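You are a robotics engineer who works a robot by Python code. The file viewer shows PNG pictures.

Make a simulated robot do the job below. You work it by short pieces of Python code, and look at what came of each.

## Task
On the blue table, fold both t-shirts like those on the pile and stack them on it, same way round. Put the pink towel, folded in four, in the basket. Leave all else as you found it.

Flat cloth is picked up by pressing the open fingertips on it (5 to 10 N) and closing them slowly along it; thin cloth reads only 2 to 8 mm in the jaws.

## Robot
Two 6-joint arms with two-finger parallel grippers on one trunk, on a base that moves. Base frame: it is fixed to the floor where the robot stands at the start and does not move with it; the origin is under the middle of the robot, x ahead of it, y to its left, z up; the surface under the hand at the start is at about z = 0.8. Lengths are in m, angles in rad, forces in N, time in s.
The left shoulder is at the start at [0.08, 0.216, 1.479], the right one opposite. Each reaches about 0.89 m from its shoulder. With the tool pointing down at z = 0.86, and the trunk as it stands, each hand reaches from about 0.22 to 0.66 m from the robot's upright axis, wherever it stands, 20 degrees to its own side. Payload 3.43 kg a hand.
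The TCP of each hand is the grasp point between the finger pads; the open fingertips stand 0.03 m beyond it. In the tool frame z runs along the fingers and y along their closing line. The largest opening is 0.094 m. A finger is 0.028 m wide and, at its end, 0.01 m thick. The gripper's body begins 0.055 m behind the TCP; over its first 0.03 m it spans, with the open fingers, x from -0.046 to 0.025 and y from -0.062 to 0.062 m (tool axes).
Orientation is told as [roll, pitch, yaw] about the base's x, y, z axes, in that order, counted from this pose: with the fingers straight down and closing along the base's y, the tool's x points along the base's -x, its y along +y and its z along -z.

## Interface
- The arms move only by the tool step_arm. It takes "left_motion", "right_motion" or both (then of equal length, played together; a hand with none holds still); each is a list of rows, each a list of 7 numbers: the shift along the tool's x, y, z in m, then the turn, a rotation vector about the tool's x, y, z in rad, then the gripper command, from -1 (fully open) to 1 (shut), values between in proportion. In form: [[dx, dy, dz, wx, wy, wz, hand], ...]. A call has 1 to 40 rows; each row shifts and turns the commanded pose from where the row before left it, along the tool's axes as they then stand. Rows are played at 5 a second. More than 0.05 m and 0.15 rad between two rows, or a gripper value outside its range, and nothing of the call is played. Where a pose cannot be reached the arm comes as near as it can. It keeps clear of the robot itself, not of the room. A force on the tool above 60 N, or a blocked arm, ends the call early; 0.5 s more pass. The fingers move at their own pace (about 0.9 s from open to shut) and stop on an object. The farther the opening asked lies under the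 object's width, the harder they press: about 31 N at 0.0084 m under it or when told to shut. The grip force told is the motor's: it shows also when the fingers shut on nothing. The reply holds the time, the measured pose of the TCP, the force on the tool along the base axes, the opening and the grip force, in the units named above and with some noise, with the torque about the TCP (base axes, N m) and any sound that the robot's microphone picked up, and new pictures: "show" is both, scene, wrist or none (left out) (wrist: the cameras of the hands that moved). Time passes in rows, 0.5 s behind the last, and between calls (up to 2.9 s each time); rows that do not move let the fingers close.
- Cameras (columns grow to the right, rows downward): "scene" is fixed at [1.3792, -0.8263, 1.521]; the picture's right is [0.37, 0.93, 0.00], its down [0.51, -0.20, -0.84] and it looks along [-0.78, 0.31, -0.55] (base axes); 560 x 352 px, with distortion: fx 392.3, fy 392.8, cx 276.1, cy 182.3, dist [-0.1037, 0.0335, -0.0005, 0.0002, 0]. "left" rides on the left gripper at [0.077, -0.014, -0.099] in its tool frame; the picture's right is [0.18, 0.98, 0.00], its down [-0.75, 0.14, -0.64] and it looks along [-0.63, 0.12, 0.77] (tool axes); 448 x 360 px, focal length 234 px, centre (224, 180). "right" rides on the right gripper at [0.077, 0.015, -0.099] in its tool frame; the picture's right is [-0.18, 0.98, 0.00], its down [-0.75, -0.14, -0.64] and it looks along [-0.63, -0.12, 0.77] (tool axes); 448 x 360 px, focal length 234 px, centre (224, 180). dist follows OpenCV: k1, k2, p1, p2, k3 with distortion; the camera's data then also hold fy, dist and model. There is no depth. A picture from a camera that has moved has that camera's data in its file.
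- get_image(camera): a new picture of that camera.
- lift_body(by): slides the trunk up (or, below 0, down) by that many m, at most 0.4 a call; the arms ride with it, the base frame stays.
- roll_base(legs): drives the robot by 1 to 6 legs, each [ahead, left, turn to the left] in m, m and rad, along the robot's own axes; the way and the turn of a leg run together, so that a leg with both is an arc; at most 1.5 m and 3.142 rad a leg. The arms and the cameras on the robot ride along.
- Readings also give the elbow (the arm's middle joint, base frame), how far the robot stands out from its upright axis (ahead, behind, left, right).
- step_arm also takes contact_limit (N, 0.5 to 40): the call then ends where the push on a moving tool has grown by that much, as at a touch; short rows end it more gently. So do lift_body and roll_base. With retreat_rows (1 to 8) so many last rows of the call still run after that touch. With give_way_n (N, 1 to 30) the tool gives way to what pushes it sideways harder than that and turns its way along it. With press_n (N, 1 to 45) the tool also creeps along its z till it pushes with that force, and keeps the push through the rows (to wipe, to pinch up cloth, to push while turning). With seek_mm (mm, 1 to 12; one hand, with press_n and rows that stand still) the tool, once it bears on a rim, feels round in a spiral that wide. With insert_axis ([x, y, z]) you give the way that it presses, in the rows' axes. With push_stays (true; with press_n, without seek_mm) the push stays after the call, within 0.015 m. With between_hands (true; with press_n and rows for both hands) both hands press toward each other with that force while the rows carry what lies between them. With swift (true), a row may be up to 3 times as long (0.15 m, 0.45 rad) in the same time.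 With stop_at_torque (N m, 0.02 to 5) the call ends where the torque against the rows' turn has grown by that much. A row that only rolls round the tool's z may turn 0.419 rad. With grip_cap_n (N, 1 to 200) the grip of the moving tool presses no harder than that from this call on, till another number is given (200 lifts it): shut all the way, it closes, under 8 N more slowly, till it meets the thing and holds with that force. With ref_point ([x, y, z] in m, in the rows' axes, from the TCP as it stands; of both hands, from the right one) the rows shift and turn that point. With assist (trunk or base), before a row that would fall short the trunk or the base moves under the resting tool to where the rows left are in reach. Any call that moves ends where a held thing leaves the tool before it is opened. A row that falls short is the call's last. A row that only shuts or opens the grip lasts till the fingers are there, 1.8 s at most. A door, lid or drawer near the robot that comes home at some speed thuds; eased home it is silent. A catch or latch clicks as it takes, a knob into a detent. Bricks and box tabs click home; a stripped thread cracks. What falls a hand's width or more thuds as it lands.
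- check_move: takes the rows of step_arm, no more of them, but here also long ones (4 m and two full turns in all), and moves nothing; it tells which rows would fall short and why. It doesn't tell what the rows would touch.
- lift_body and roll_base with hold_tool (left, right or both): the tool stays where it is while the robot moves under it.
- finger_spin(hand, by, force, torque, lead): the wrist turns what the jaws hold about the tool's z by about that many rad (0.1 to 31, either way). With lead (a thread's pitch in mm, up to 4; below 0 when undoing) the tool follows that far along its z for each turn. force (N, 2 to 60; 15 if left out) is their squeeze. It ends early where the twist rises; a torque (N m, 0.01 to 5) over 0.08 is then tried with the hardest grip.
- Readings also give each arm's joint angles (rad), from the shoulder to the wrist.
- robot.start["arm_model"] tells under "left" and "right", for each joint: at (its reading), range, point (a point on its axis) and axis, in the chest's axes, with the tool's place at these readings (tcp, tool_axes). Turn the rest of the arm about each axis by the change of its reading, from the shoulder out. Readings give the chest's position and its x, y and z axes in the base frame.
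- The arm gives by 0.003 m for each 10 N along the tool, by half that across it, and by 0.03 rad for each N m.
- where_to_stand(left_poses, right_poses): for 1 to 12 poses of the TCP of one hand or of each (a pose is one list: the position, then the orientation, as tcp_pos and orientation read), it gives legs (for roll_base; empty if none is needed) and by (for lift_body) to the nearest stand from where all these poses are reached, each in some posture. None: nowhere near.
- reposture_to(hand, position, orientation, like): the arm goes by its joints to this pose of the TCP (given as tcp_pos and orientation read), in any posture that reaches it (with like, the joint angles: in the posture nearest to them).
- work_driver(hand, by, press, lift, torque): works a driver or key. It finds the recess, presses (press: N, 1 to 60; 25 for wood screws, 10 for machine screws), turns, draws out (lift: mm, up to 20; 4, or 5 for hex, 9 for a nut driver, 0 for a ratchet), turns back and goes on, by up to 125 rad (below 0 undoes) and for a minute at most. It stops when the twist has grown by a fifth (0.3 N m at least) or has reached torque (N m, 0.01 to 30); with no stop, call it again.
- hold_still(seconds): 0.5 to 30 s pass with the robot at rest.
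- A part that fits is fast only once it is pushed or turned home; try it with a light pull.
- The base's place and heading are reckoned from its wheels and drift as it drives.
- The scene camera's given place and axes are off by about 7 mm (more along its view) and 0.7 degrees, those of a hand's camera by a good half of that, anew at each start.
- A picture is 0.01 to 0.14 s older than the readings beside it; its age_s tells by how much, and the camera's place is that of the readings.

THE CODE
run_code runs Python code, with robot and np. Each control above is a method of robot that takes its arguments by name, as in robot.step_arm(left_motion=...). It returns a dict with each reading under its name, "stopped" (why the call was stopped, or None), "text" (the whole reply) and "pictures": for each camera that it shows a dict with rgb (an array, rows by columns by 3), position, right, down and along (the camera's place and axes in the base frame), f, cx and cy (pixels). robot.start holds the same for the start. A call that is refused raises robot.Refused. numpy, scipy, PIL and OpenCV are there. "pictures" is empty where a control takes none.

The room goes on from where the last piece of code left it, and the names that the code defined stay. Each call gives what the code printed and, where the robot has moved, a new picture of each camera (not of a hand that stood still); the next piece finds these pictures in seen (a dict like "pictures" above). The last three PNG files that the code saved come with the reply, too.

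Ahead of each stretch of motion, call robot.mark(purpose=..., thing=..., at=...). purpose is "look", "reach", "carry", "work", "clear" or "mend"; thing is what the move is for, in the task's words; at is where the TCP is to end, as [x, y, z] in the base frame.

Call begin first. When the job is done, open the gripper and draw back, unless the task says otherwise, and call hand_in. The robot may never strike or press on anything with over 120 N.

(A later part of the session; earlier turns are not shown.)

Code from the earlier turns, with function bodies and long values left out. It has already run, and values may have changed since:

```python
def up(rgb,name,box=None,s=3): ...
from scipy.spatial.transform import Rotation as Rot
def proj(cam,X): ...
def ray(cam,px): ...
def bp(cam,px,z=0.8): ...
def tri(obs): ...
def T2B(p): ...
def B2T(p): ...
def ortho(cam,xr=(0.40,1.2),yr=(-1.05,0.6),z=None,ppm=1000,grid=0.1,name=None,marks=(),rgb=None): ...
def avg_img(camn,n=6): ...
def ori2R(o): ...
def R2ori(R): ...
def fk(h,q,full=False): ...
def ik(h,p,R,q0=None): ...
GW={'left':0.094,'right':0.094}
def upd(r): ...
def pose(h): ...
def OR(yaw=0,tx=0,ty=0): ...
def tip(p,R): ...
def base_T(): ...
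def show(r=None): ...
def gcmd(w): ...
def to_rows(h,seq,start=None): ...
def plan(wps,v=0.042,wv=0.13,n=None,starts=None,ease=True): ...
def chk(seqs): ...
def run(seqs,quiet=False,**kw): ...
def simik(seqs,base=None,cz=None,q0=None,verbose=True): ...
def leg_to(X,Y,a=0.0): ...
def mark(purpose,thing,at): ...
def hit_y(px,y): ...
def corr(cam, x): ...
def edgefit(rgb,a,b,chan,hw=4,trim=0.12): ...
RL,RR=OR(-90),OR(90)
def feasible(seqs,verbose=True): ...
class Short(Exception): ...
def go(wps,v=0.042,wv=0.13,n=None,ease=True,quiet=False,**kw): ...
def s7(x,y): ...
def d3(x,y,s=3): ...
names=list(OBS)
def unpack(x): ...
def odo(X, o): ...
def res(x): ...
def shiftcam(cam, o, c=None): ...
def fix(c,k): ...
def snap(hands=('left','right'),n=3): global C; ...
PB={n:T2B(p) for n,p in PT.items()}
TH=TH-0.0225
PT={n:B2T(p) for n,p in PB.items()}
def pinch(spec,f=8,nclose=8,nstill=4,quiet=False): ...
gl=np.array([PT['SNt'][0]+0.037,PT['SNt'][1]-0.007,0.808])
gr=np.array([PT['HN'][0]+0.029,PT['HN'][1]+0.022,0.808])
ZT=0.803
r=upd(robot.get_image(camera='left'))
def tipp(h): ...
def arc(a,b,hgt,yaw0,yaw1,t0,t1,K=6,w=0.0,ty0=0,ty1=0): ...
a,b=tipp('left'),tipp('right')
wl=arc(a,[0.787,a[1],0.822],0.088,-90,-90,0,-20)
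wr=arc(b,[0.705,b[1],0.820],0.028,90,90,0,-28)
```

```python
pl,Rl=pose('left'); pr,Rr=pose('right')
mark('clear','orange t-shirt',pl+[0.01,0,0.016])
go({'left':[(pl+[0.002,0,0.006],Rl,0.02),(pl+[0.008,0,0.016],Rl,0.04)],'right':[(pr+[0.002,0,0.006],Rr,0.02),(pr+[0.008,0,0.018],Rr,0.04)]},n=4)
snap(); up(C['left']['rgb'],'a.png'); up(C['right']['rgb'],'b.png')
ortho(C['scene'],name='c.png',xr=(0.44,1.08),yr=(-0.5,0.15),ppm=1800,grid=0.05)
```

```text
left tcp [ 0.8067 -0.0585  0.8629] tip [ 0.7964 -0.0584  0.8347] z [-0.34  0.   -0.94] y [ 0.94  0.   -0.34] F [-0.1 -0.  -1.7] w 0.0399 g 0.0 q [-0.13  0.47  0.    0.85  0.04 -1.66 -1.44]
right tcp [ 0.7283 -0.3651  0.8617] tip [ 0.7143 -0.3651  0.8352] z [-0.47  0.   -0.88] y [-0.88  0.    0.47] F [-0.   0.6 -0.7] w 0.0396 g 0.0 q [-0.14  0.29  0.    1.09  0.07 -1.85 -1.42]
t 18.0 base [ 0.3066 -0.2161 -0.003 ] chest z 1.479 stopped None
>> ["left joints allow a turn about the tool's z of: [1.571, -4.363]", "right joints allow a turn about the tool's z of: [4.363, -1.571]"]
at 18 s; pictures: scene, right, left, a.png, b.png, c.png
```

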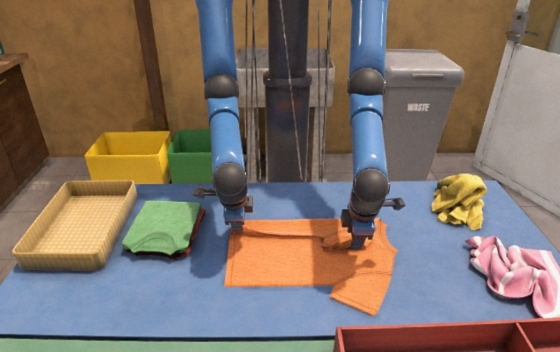

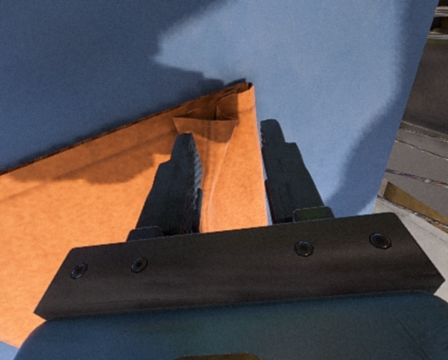

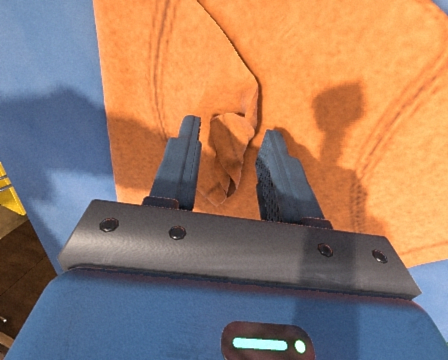

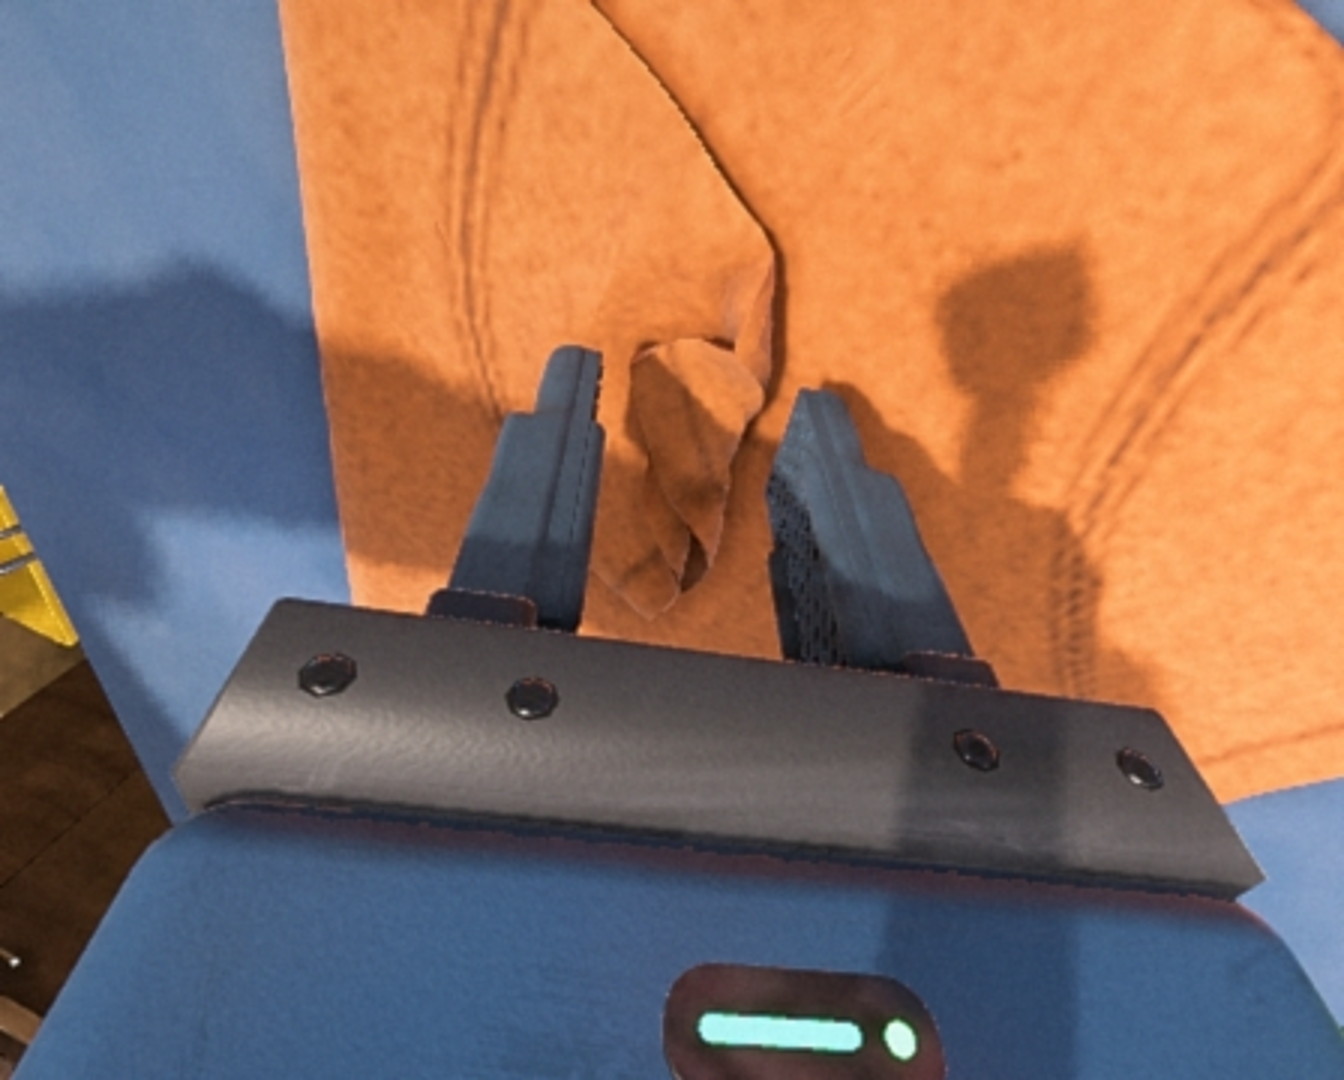

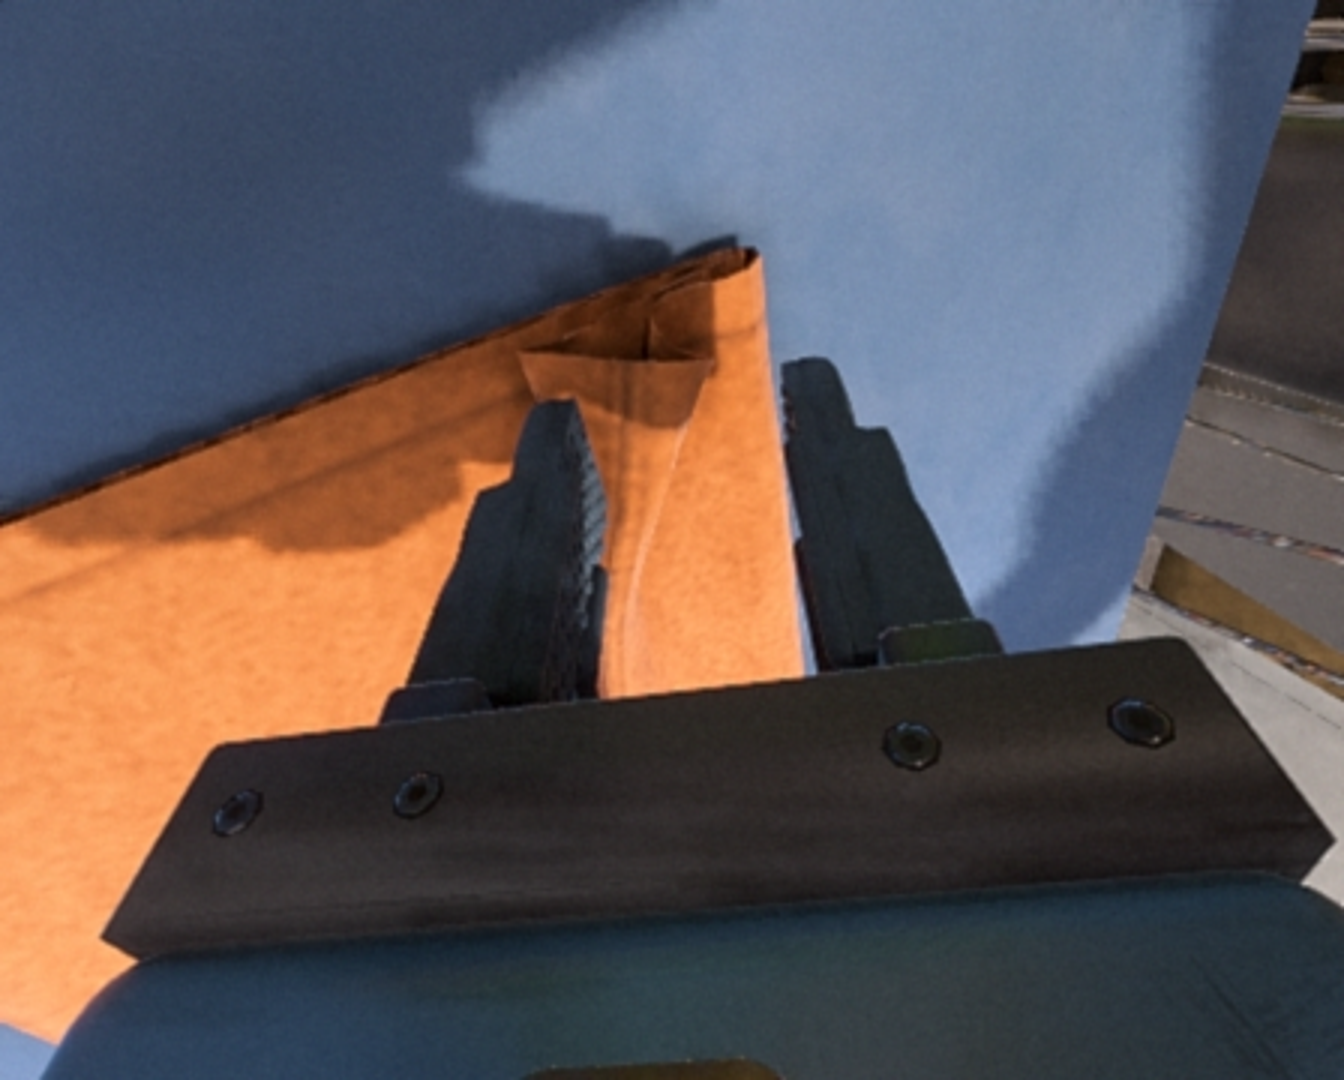

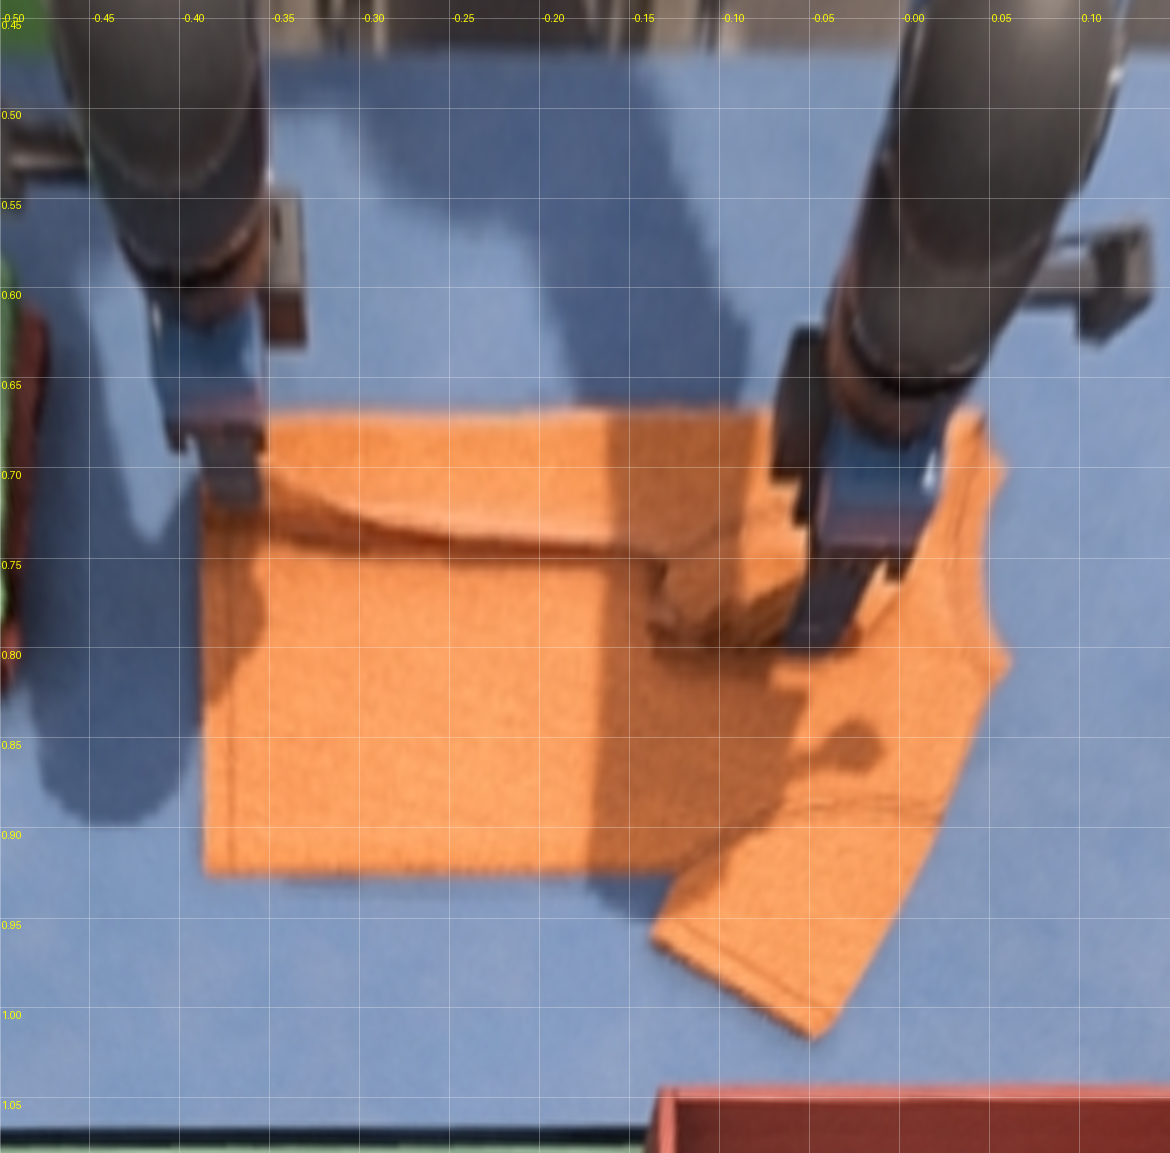

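```python
def W(X,Y,Z,yaw,tx=0,w=None,ty=0):
    R=OR(yaw,tx,ty); return (tip([X,Y,Z],R),R,w)
wl=[W(0.808,-0.058,0.825,-90,-5),W(0.865,-0.058,0.820,-90,10),W(0.905,-0.056,0.85,-90,6,0.032)]
wr=[W(0.728,-0.365,0.824,90,-5),W(0.79,-0.365,0.818,90,10),W(0.87,-0.365,0.85,90,4,0.032)]
sq=plan({'left':wl,'right':wr},v=0.03); simik(sq)
for cz in (1.36,1.33,1.30):
    print(cz)
    fl=[W(0.983,-0.054,0.802,-90,0,0)]+arc([0.968,-0.054,0.803],[0.725,-0.054,0.825],0.088,-90,-90,0,50)
    fr=[W(0.897,-0.364,0.802,90,0,0)]+arc([0.882,-0.364,0.803],[0.805,-0.364,0.82],0.028,90,90,0,50)
    simik({'left':fl,'right':fr},cz=cz)
mark('work','orange t-shirt: smooth the folded edge',wl[-1][0])
if feasible(sq): run(sq)
snap(); up(C['left']['rgb'],'a.png'); up(C['right']['rgb'],'b.png')
ortho(C['scene'],name='c.png',xr=(0.44,1.08),yr=(-0.5,0.15),ppm=1800,grid=0.05)
```

```text
left n 10 maxerr 0.0000 at 4 maxdq [0.01 0.06 0.1  0.02 0.13 0.01] qmin [-0.13  0.27  0.92 -0.02 -1.65 -1.46] qmax [-0.11  0.44  1.16  0.03 -1.23 -1.43]
right n 10 maxerr 0.0000 at 5 maxdq [0.01 0.09 0.12 0.02 0.13 0.02] qmin [-0.19  0.04  1.12 -0.03 -1.82 -1.43] qmax [-0.14  0.35  1.46  0.07 -1.3  -1.38]
1.36
left n 7 maxerr 0.0000 at 4 maxdq [0.08 0.31 0.67 0.13 0.37 0.16] qmin [-0.32 -0.52  0.43 -0.38 -1.72 -1.48] qmax [-0.09  0.87  2.18 -0.   -0.72 -1.06]
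right n 7 maxerr 0.0000 at 0 maxdq [0.04 0.19 0.23 0.1  0.28 0.1 ] qmin [-0.28 -0.29  1.17 -0.31 -1.69 -1.44] qmax [-0.13  0.47  1.93  0.   -0.76 -1.16]
1.33
left n 7 maxerr 0.0000 at 4 maxdq [0.08 0.32 0.51 0.11 0.38 0.14] qmin [-0.32 -0.53  0.67 -0.35 -1.81 -1.48] qmax [-0.09  0.8   2.27 -0.   -0.8  -1.11]
right n 7 maxerr 0.0000 at 6 maxdq [0.04 0.18 0.22 0.08 0.28 0.08] qmin [-0.28 -0.3   1.26 -0.28 -1.78 -1.44] qmax [-0.13  0.47  2.02  0.   -0.85 -1.2 ]
1.3
left n 7 maxerr 0.0000 at 4 maxdq [0.08 0.32 0.44 0.1  0.38 0.13] qmin [-0.32 -0.53  0.82 -0.32 -1.89 -1.48] qmax [-0.09  0.78  2.35 -0.   -0.89 -1.15]
right n 7 maxerr 0.0000 at 1 maxdq [0.04 0.19 0.22 0.08 0.28 0.07] qmin [-0.28 -0.29  1.34 -0.26 -1.86 -1.44] qmax [-0.13  0.48  2.1   0.   -0.94 -1.23]
left tcp [ 0.9021 -0.0556  0.88  ] tip [ 0.9052 -0.0557  0.8502] z [ 0.1  -0.   -0.99] y [0.99 0.   0.1 ] F [ 1.8 -0.4 -2.6] w 0.032 g 0.0 q [-0.12  0.44  0.    0.98 -0.01 -1.32 -1.45]
right tcp [ 0.8683 -0.3648  0.8797] tip [ 0.8701 -0.3648  0.8498] z [ 0.06  0.   -1.  ] y [-1.   -0.   -0.06] F [-1.6  0.8 -0.5] w 0.0327 g 0.1 q [-0.13  0.36  0.    1.12 -0.01 -1.41 -1.44]
t 20.6 base [ 0.3066 -0.2161 -0.003 ] chest z 1.479 stopped None
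>> ["left joints allow a turn about the tool's z of: [1.571, -4.363]", "right joints allow a turn about the tool's z of: [4.363, -1.571]"]
at 21 s; pictures: scene, right, left, a.png, b.png, c.png
```

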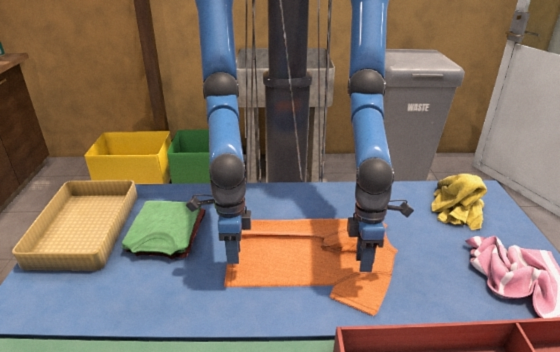

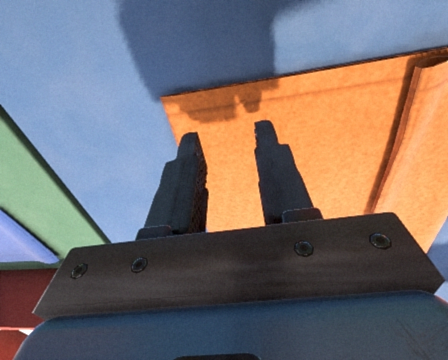

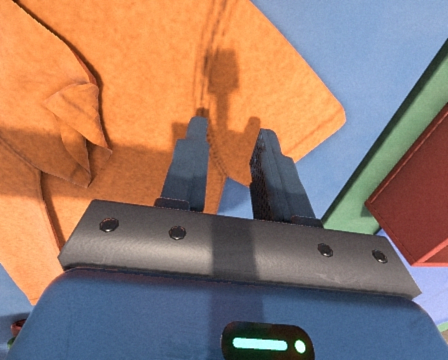

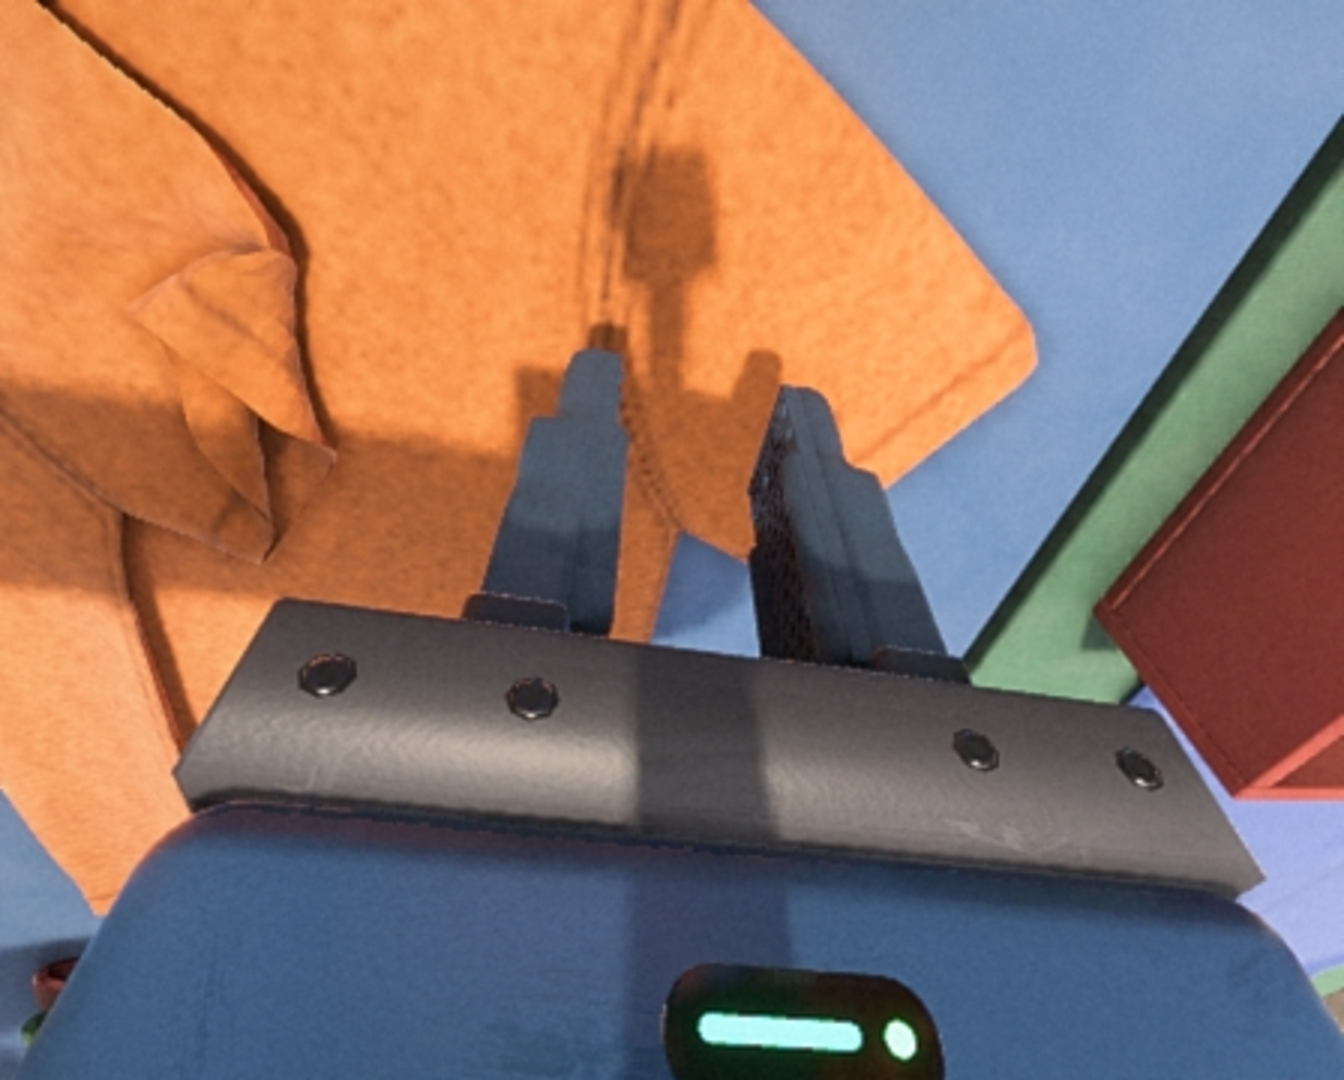

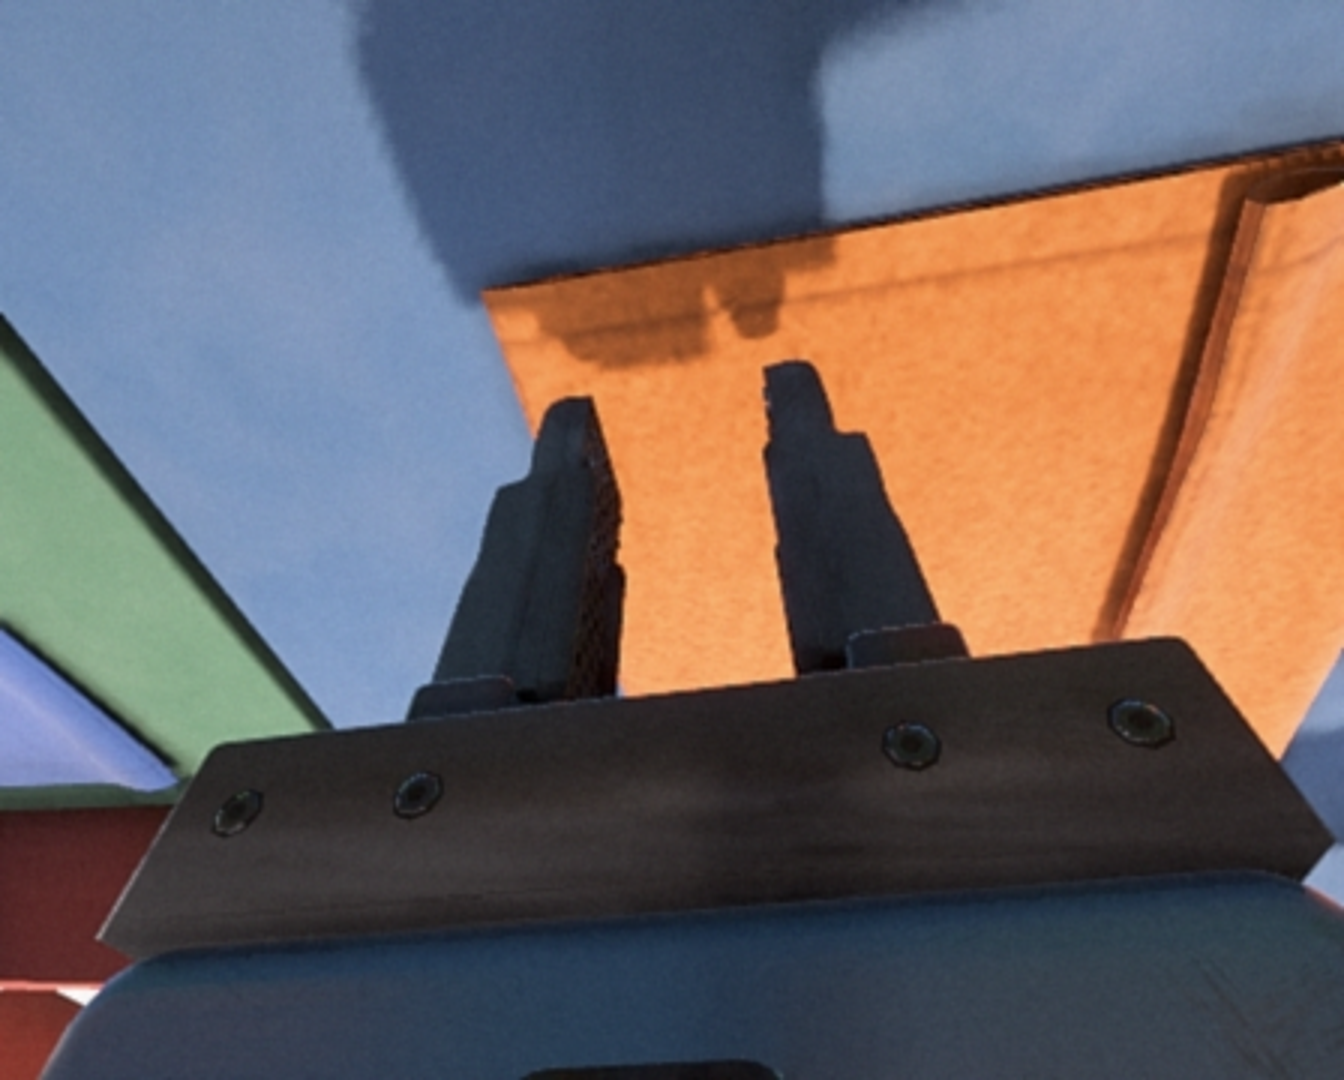

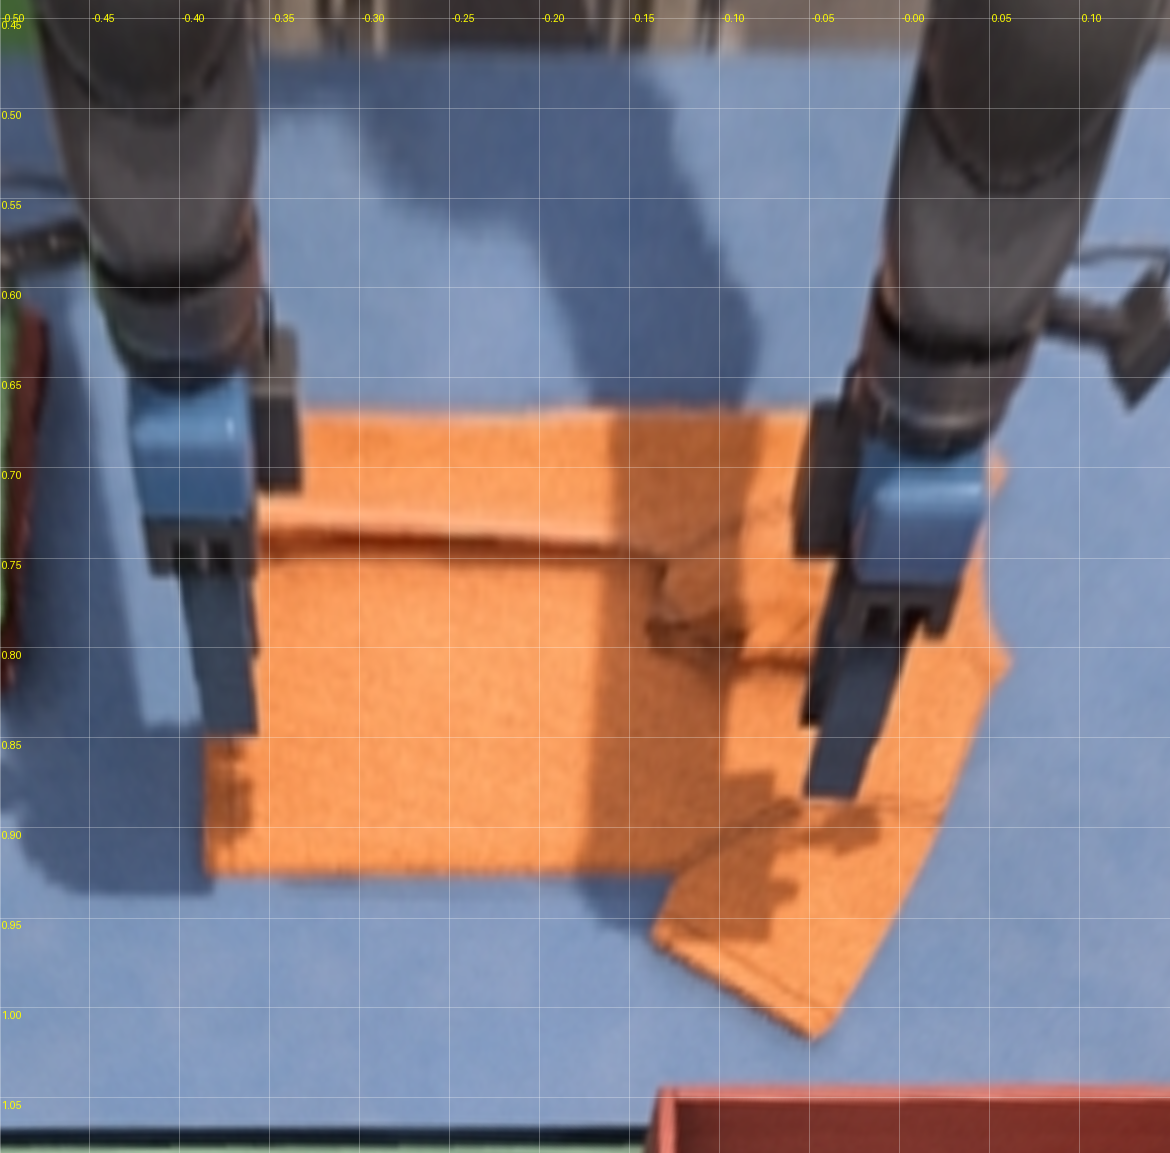

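```python
def pt(cam,x,y,s=3,z=None): return B2T(bp(C[cam] if isinstance(cam,str) else cam,(x/s,y/s),ZT if z is None else z))
HF=pt('right',481,290); SF=pt('left',1037,358); print(HF,SF,pt('right',1245,203,z=0.812))
mark('reach','orange t-shirt far sleeve and hem',[SF[0]-0.032,SF[1]-0.003,0.833])
r=upd(robot.lift_body(by=-0.135,hold_tool='both')); show(r)
gl=[SF[0]-0.031,SF[1]-0.003]; gr=[HF[0]-0.023,HF[1]+0.021]
go({'left':[W(gl[0]-0.004,gl[1],0.826,-90),W(gl[0],gl[1],0.807,-90)],'right':[W(gr[0]-0.002,gr[1],0.826,90),W(gr[0],gr[1],0.807,90)]},v=0.028,quiet=True)
r=pinch({'left':[-0.017,0,0],'right':[-0.017,0,0]},nstill=3)
snap(); up(C['left']['rgb'],'a.png'); up(C['right']['rgb'],'b.png')
ortho(C['scene'],name='c.png',xr=(0.44,1.08),yr=(-0.5,0.15),ppm=1800,grid=0.05)
```

```text
[ 0.92158821 -0.38772753  0.803     ] [ 1.01698641 -0.04919107  0.803     ] [ 0.75210676 -0.38325456  0.812     ]
left tcp [ 0.9016 -0.0557  0.8801] tip [ 0.9048 -0.0558  0.8503] z [ 0.11 -0.   -0.99] y [0.99 0.   0.11] F [ 3.1 -0.1 -2.1] w 0.032 g 0.1 q [-0.12  0.42  0.    1.44 -0.01 -1.75 -1.45]
right tcp [ 0.8684 -0.3648  0.8796] tip [ 0.8704 -0.3648  0.8497] z [ 0.06  0.   -1.  ] y [-1.   -0.   -0.06] F [-0.3 -1.   0.7] w 0.0327 g 0.0 q [-0.13  0.35  0.    1.54 -0.01 -1.83 -1.44]
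t 23.3 base [ 0.3066 -0.2161 -0.003 ] chest z 1.3458 stopped None
left tcp [ 0.9717 -0.0527  0.8327] tip [ 0.9718 -0.0527  0.8027] z [ 0.  0. -1.] y [1. 0. 0.] F [4.4 0.5 7.1] w 0.0036 g 6.6 q [-0.09  0.76  0.    0.7   0.   -1.46 -1.47]
right tcp [ 0.8819 -0.3668  0.8327] tip [ 0.8822 -0.3669  0.8027] z [ 0.01 -0.   -1.  ] y [-1.   -0.01 -0.01] F [ 1.5 -1.   7.3] w 0.004 g 30.5 q [-0.13  0.42  0.    1.3  -0.   -1.7  -1.45]
t 28.3 base [ 0.3066 -0.2161 -0.003 ] chest z 1.3458 stopped None
>> ["left joints allow a turn about the tool's z of: [1.396, -4.363]", "right joints allow a turn about the tool's z of: [4.363, -1.571]"]
at 28 s; pictures: scene, right, left, a.png, b.png, c.png
```

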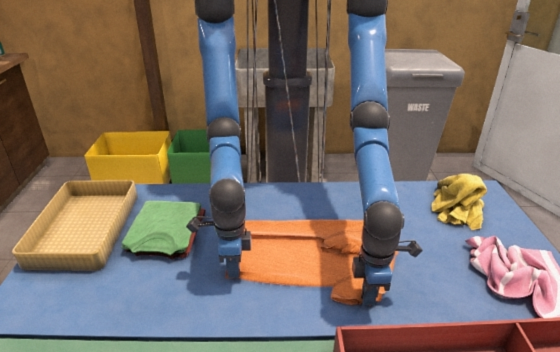

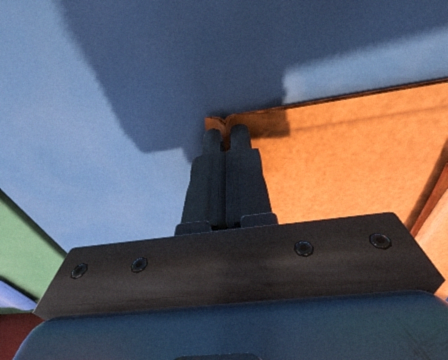

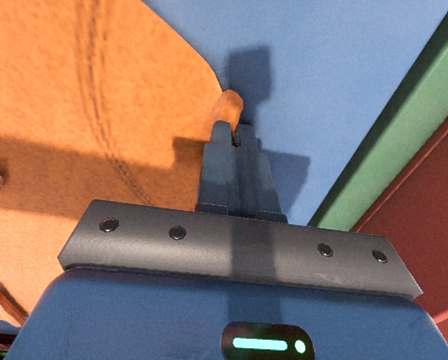

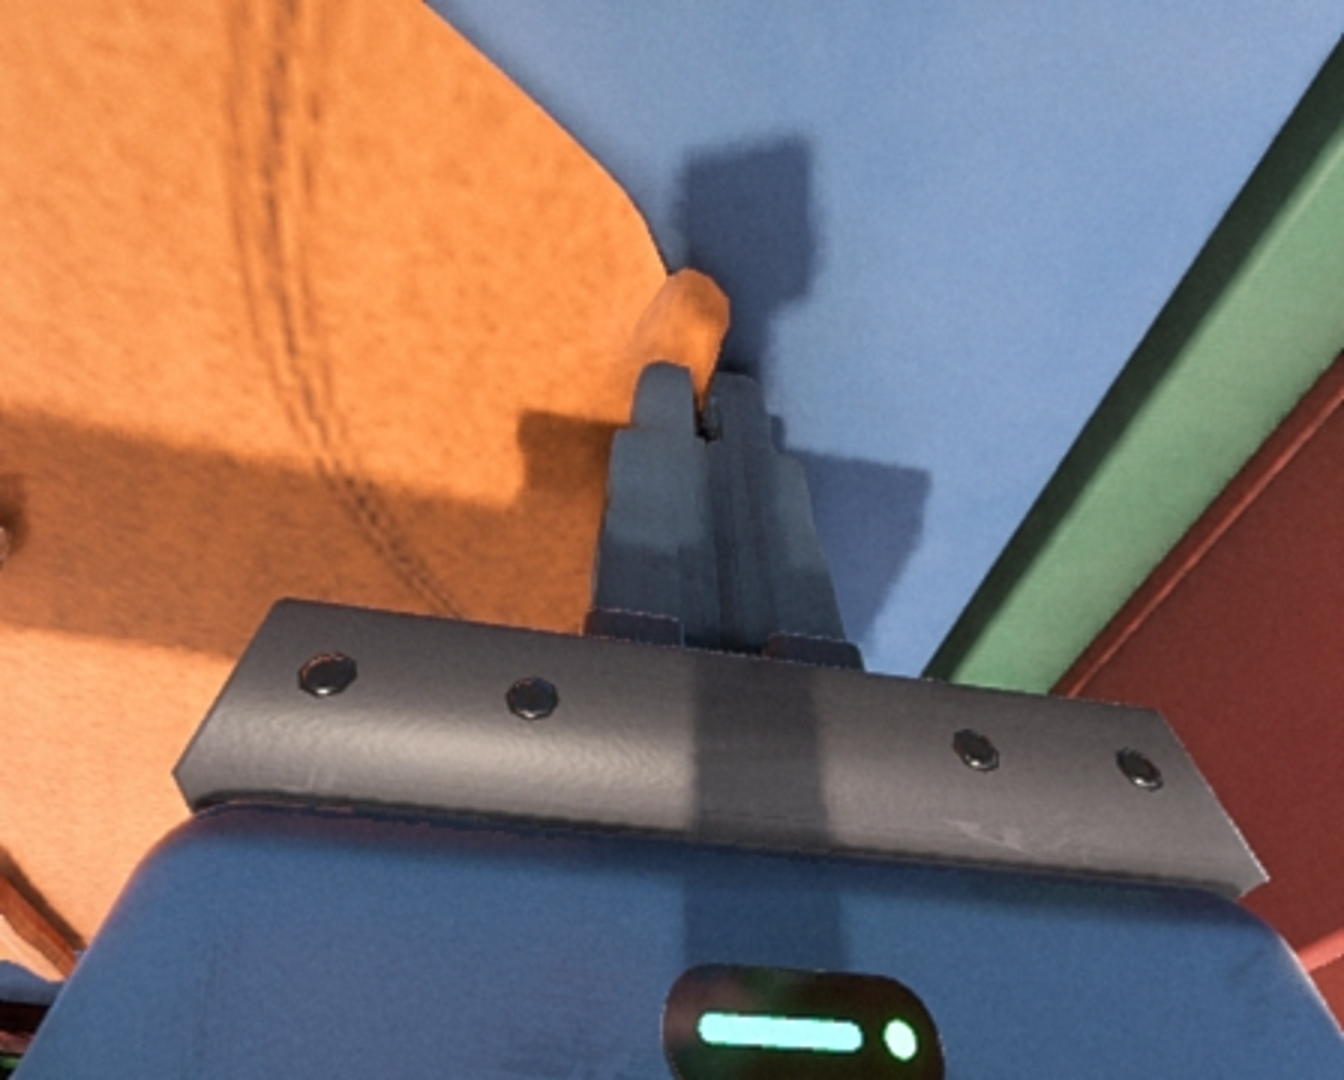

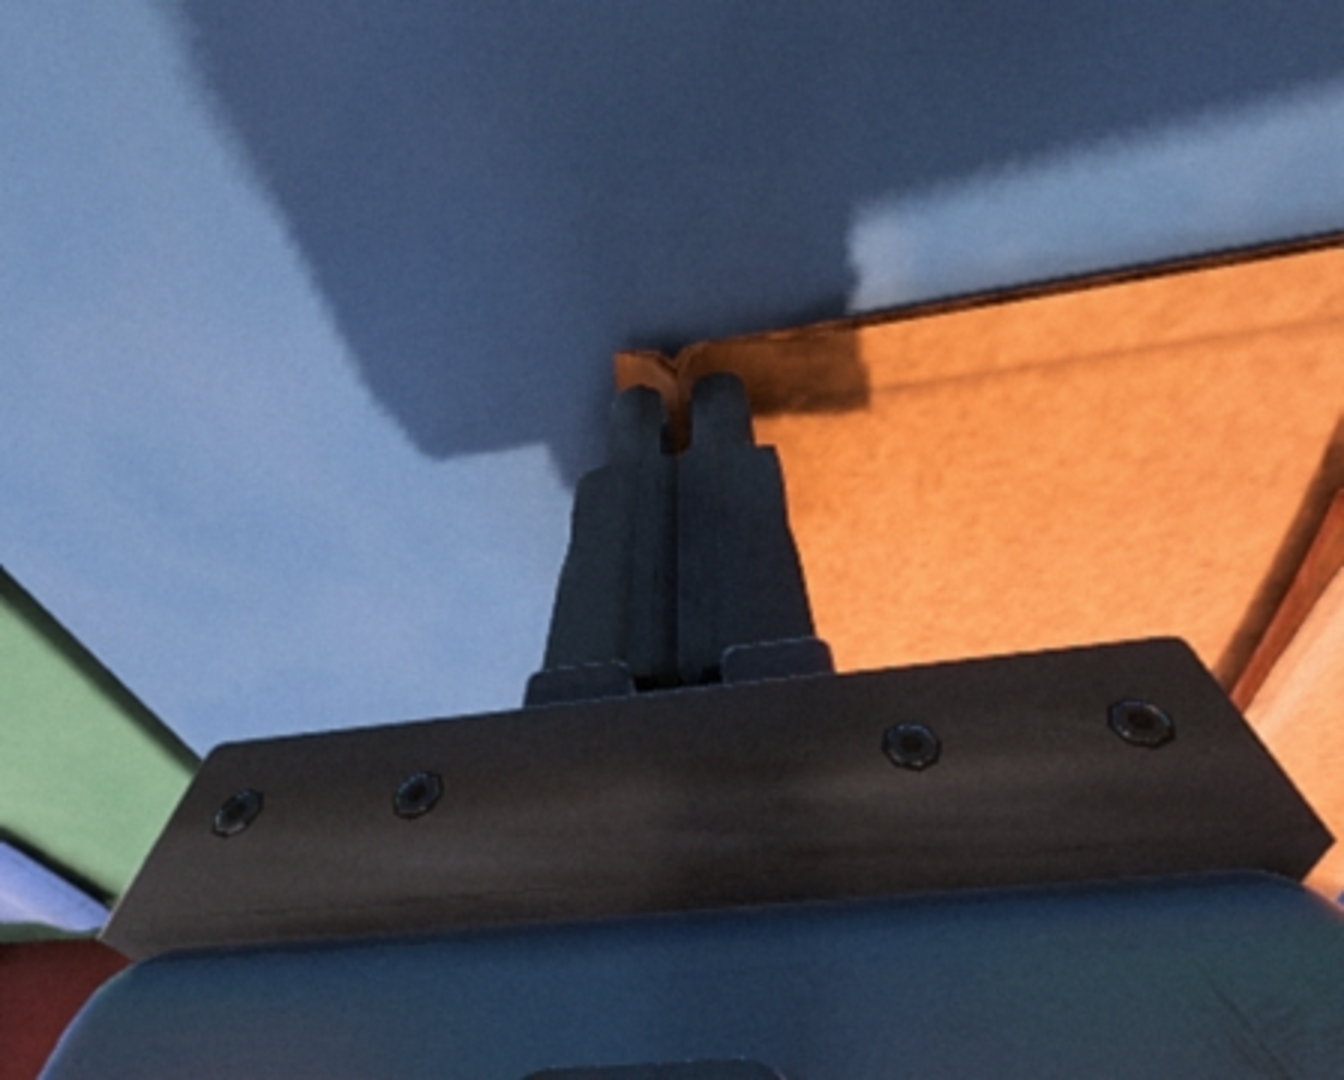

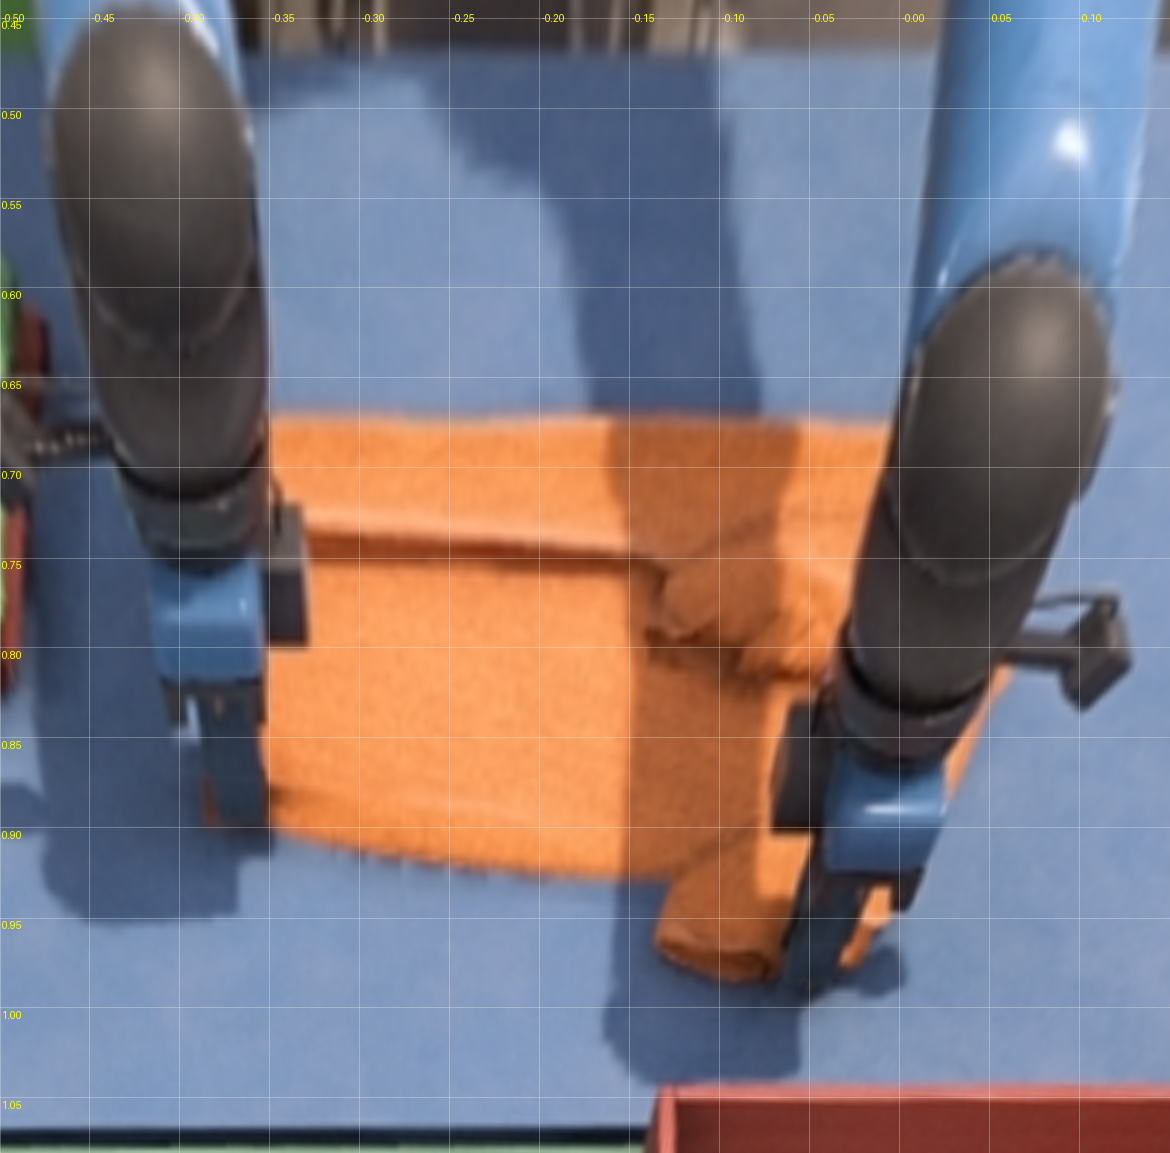

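```python
a,b=tipp('left'),tipp('right')
wl=arc(a,[0.731,a[1],0.829],0.088,-90,-90,0,42); wr=arc(b,[0.811,b[1],0.822],0.028,90,90,0,42)
mark('work','orange t-shirt: fold far side',wl[-1][0])
go({'left':wl,'right':wr},v=0.032)
snap(); up(C['left']['rgb'],'a.png'); up(C['right']['rgb'],'b.png')
ortho(C['scene'],name='c.png',xr=(0.54,1.0),yr=(-0.5,0.15),ppm=1800,grid=0.05,z=0.808)
```

```text
left tcp [ 0.708  -0.0513  0.8469] tip [ 0.728  -0.0514  0.8246] z [ 0.67 -0.   -0.74] y [ 0.74 -0.    0.67] F [ 2.  -1.5 -2.8] w 0.003 g 5.6 q [-0.28 -0.46  0.    2.13 -0.23 -0.97 -1.23]
right tcp [ 0.7903 -0.3661  0.8405] tip [ 0.8102 -0.3662  0.818 ] z [ 0.66 -0.   -0.75] y [-0.75  0.01 -0.66] F [-0.1 -1.   0.4] w 0.004 g 31.1 q [-0.23 -0.22  0.    1.94 -0.18 -1.02 -1.29]
t 31.4 base [ 0.3066 -0.2161 -0.003 ] chest z 1.3458 stopped None
>> ["left joints allow a turn about the tool's z of: [1.745, -4.189]", "right joints allow a turn about the tool's z of: [4.189, -1.571]"]
at 32 s; pictures: scene, right, left, a.png, b.png, c.png
```

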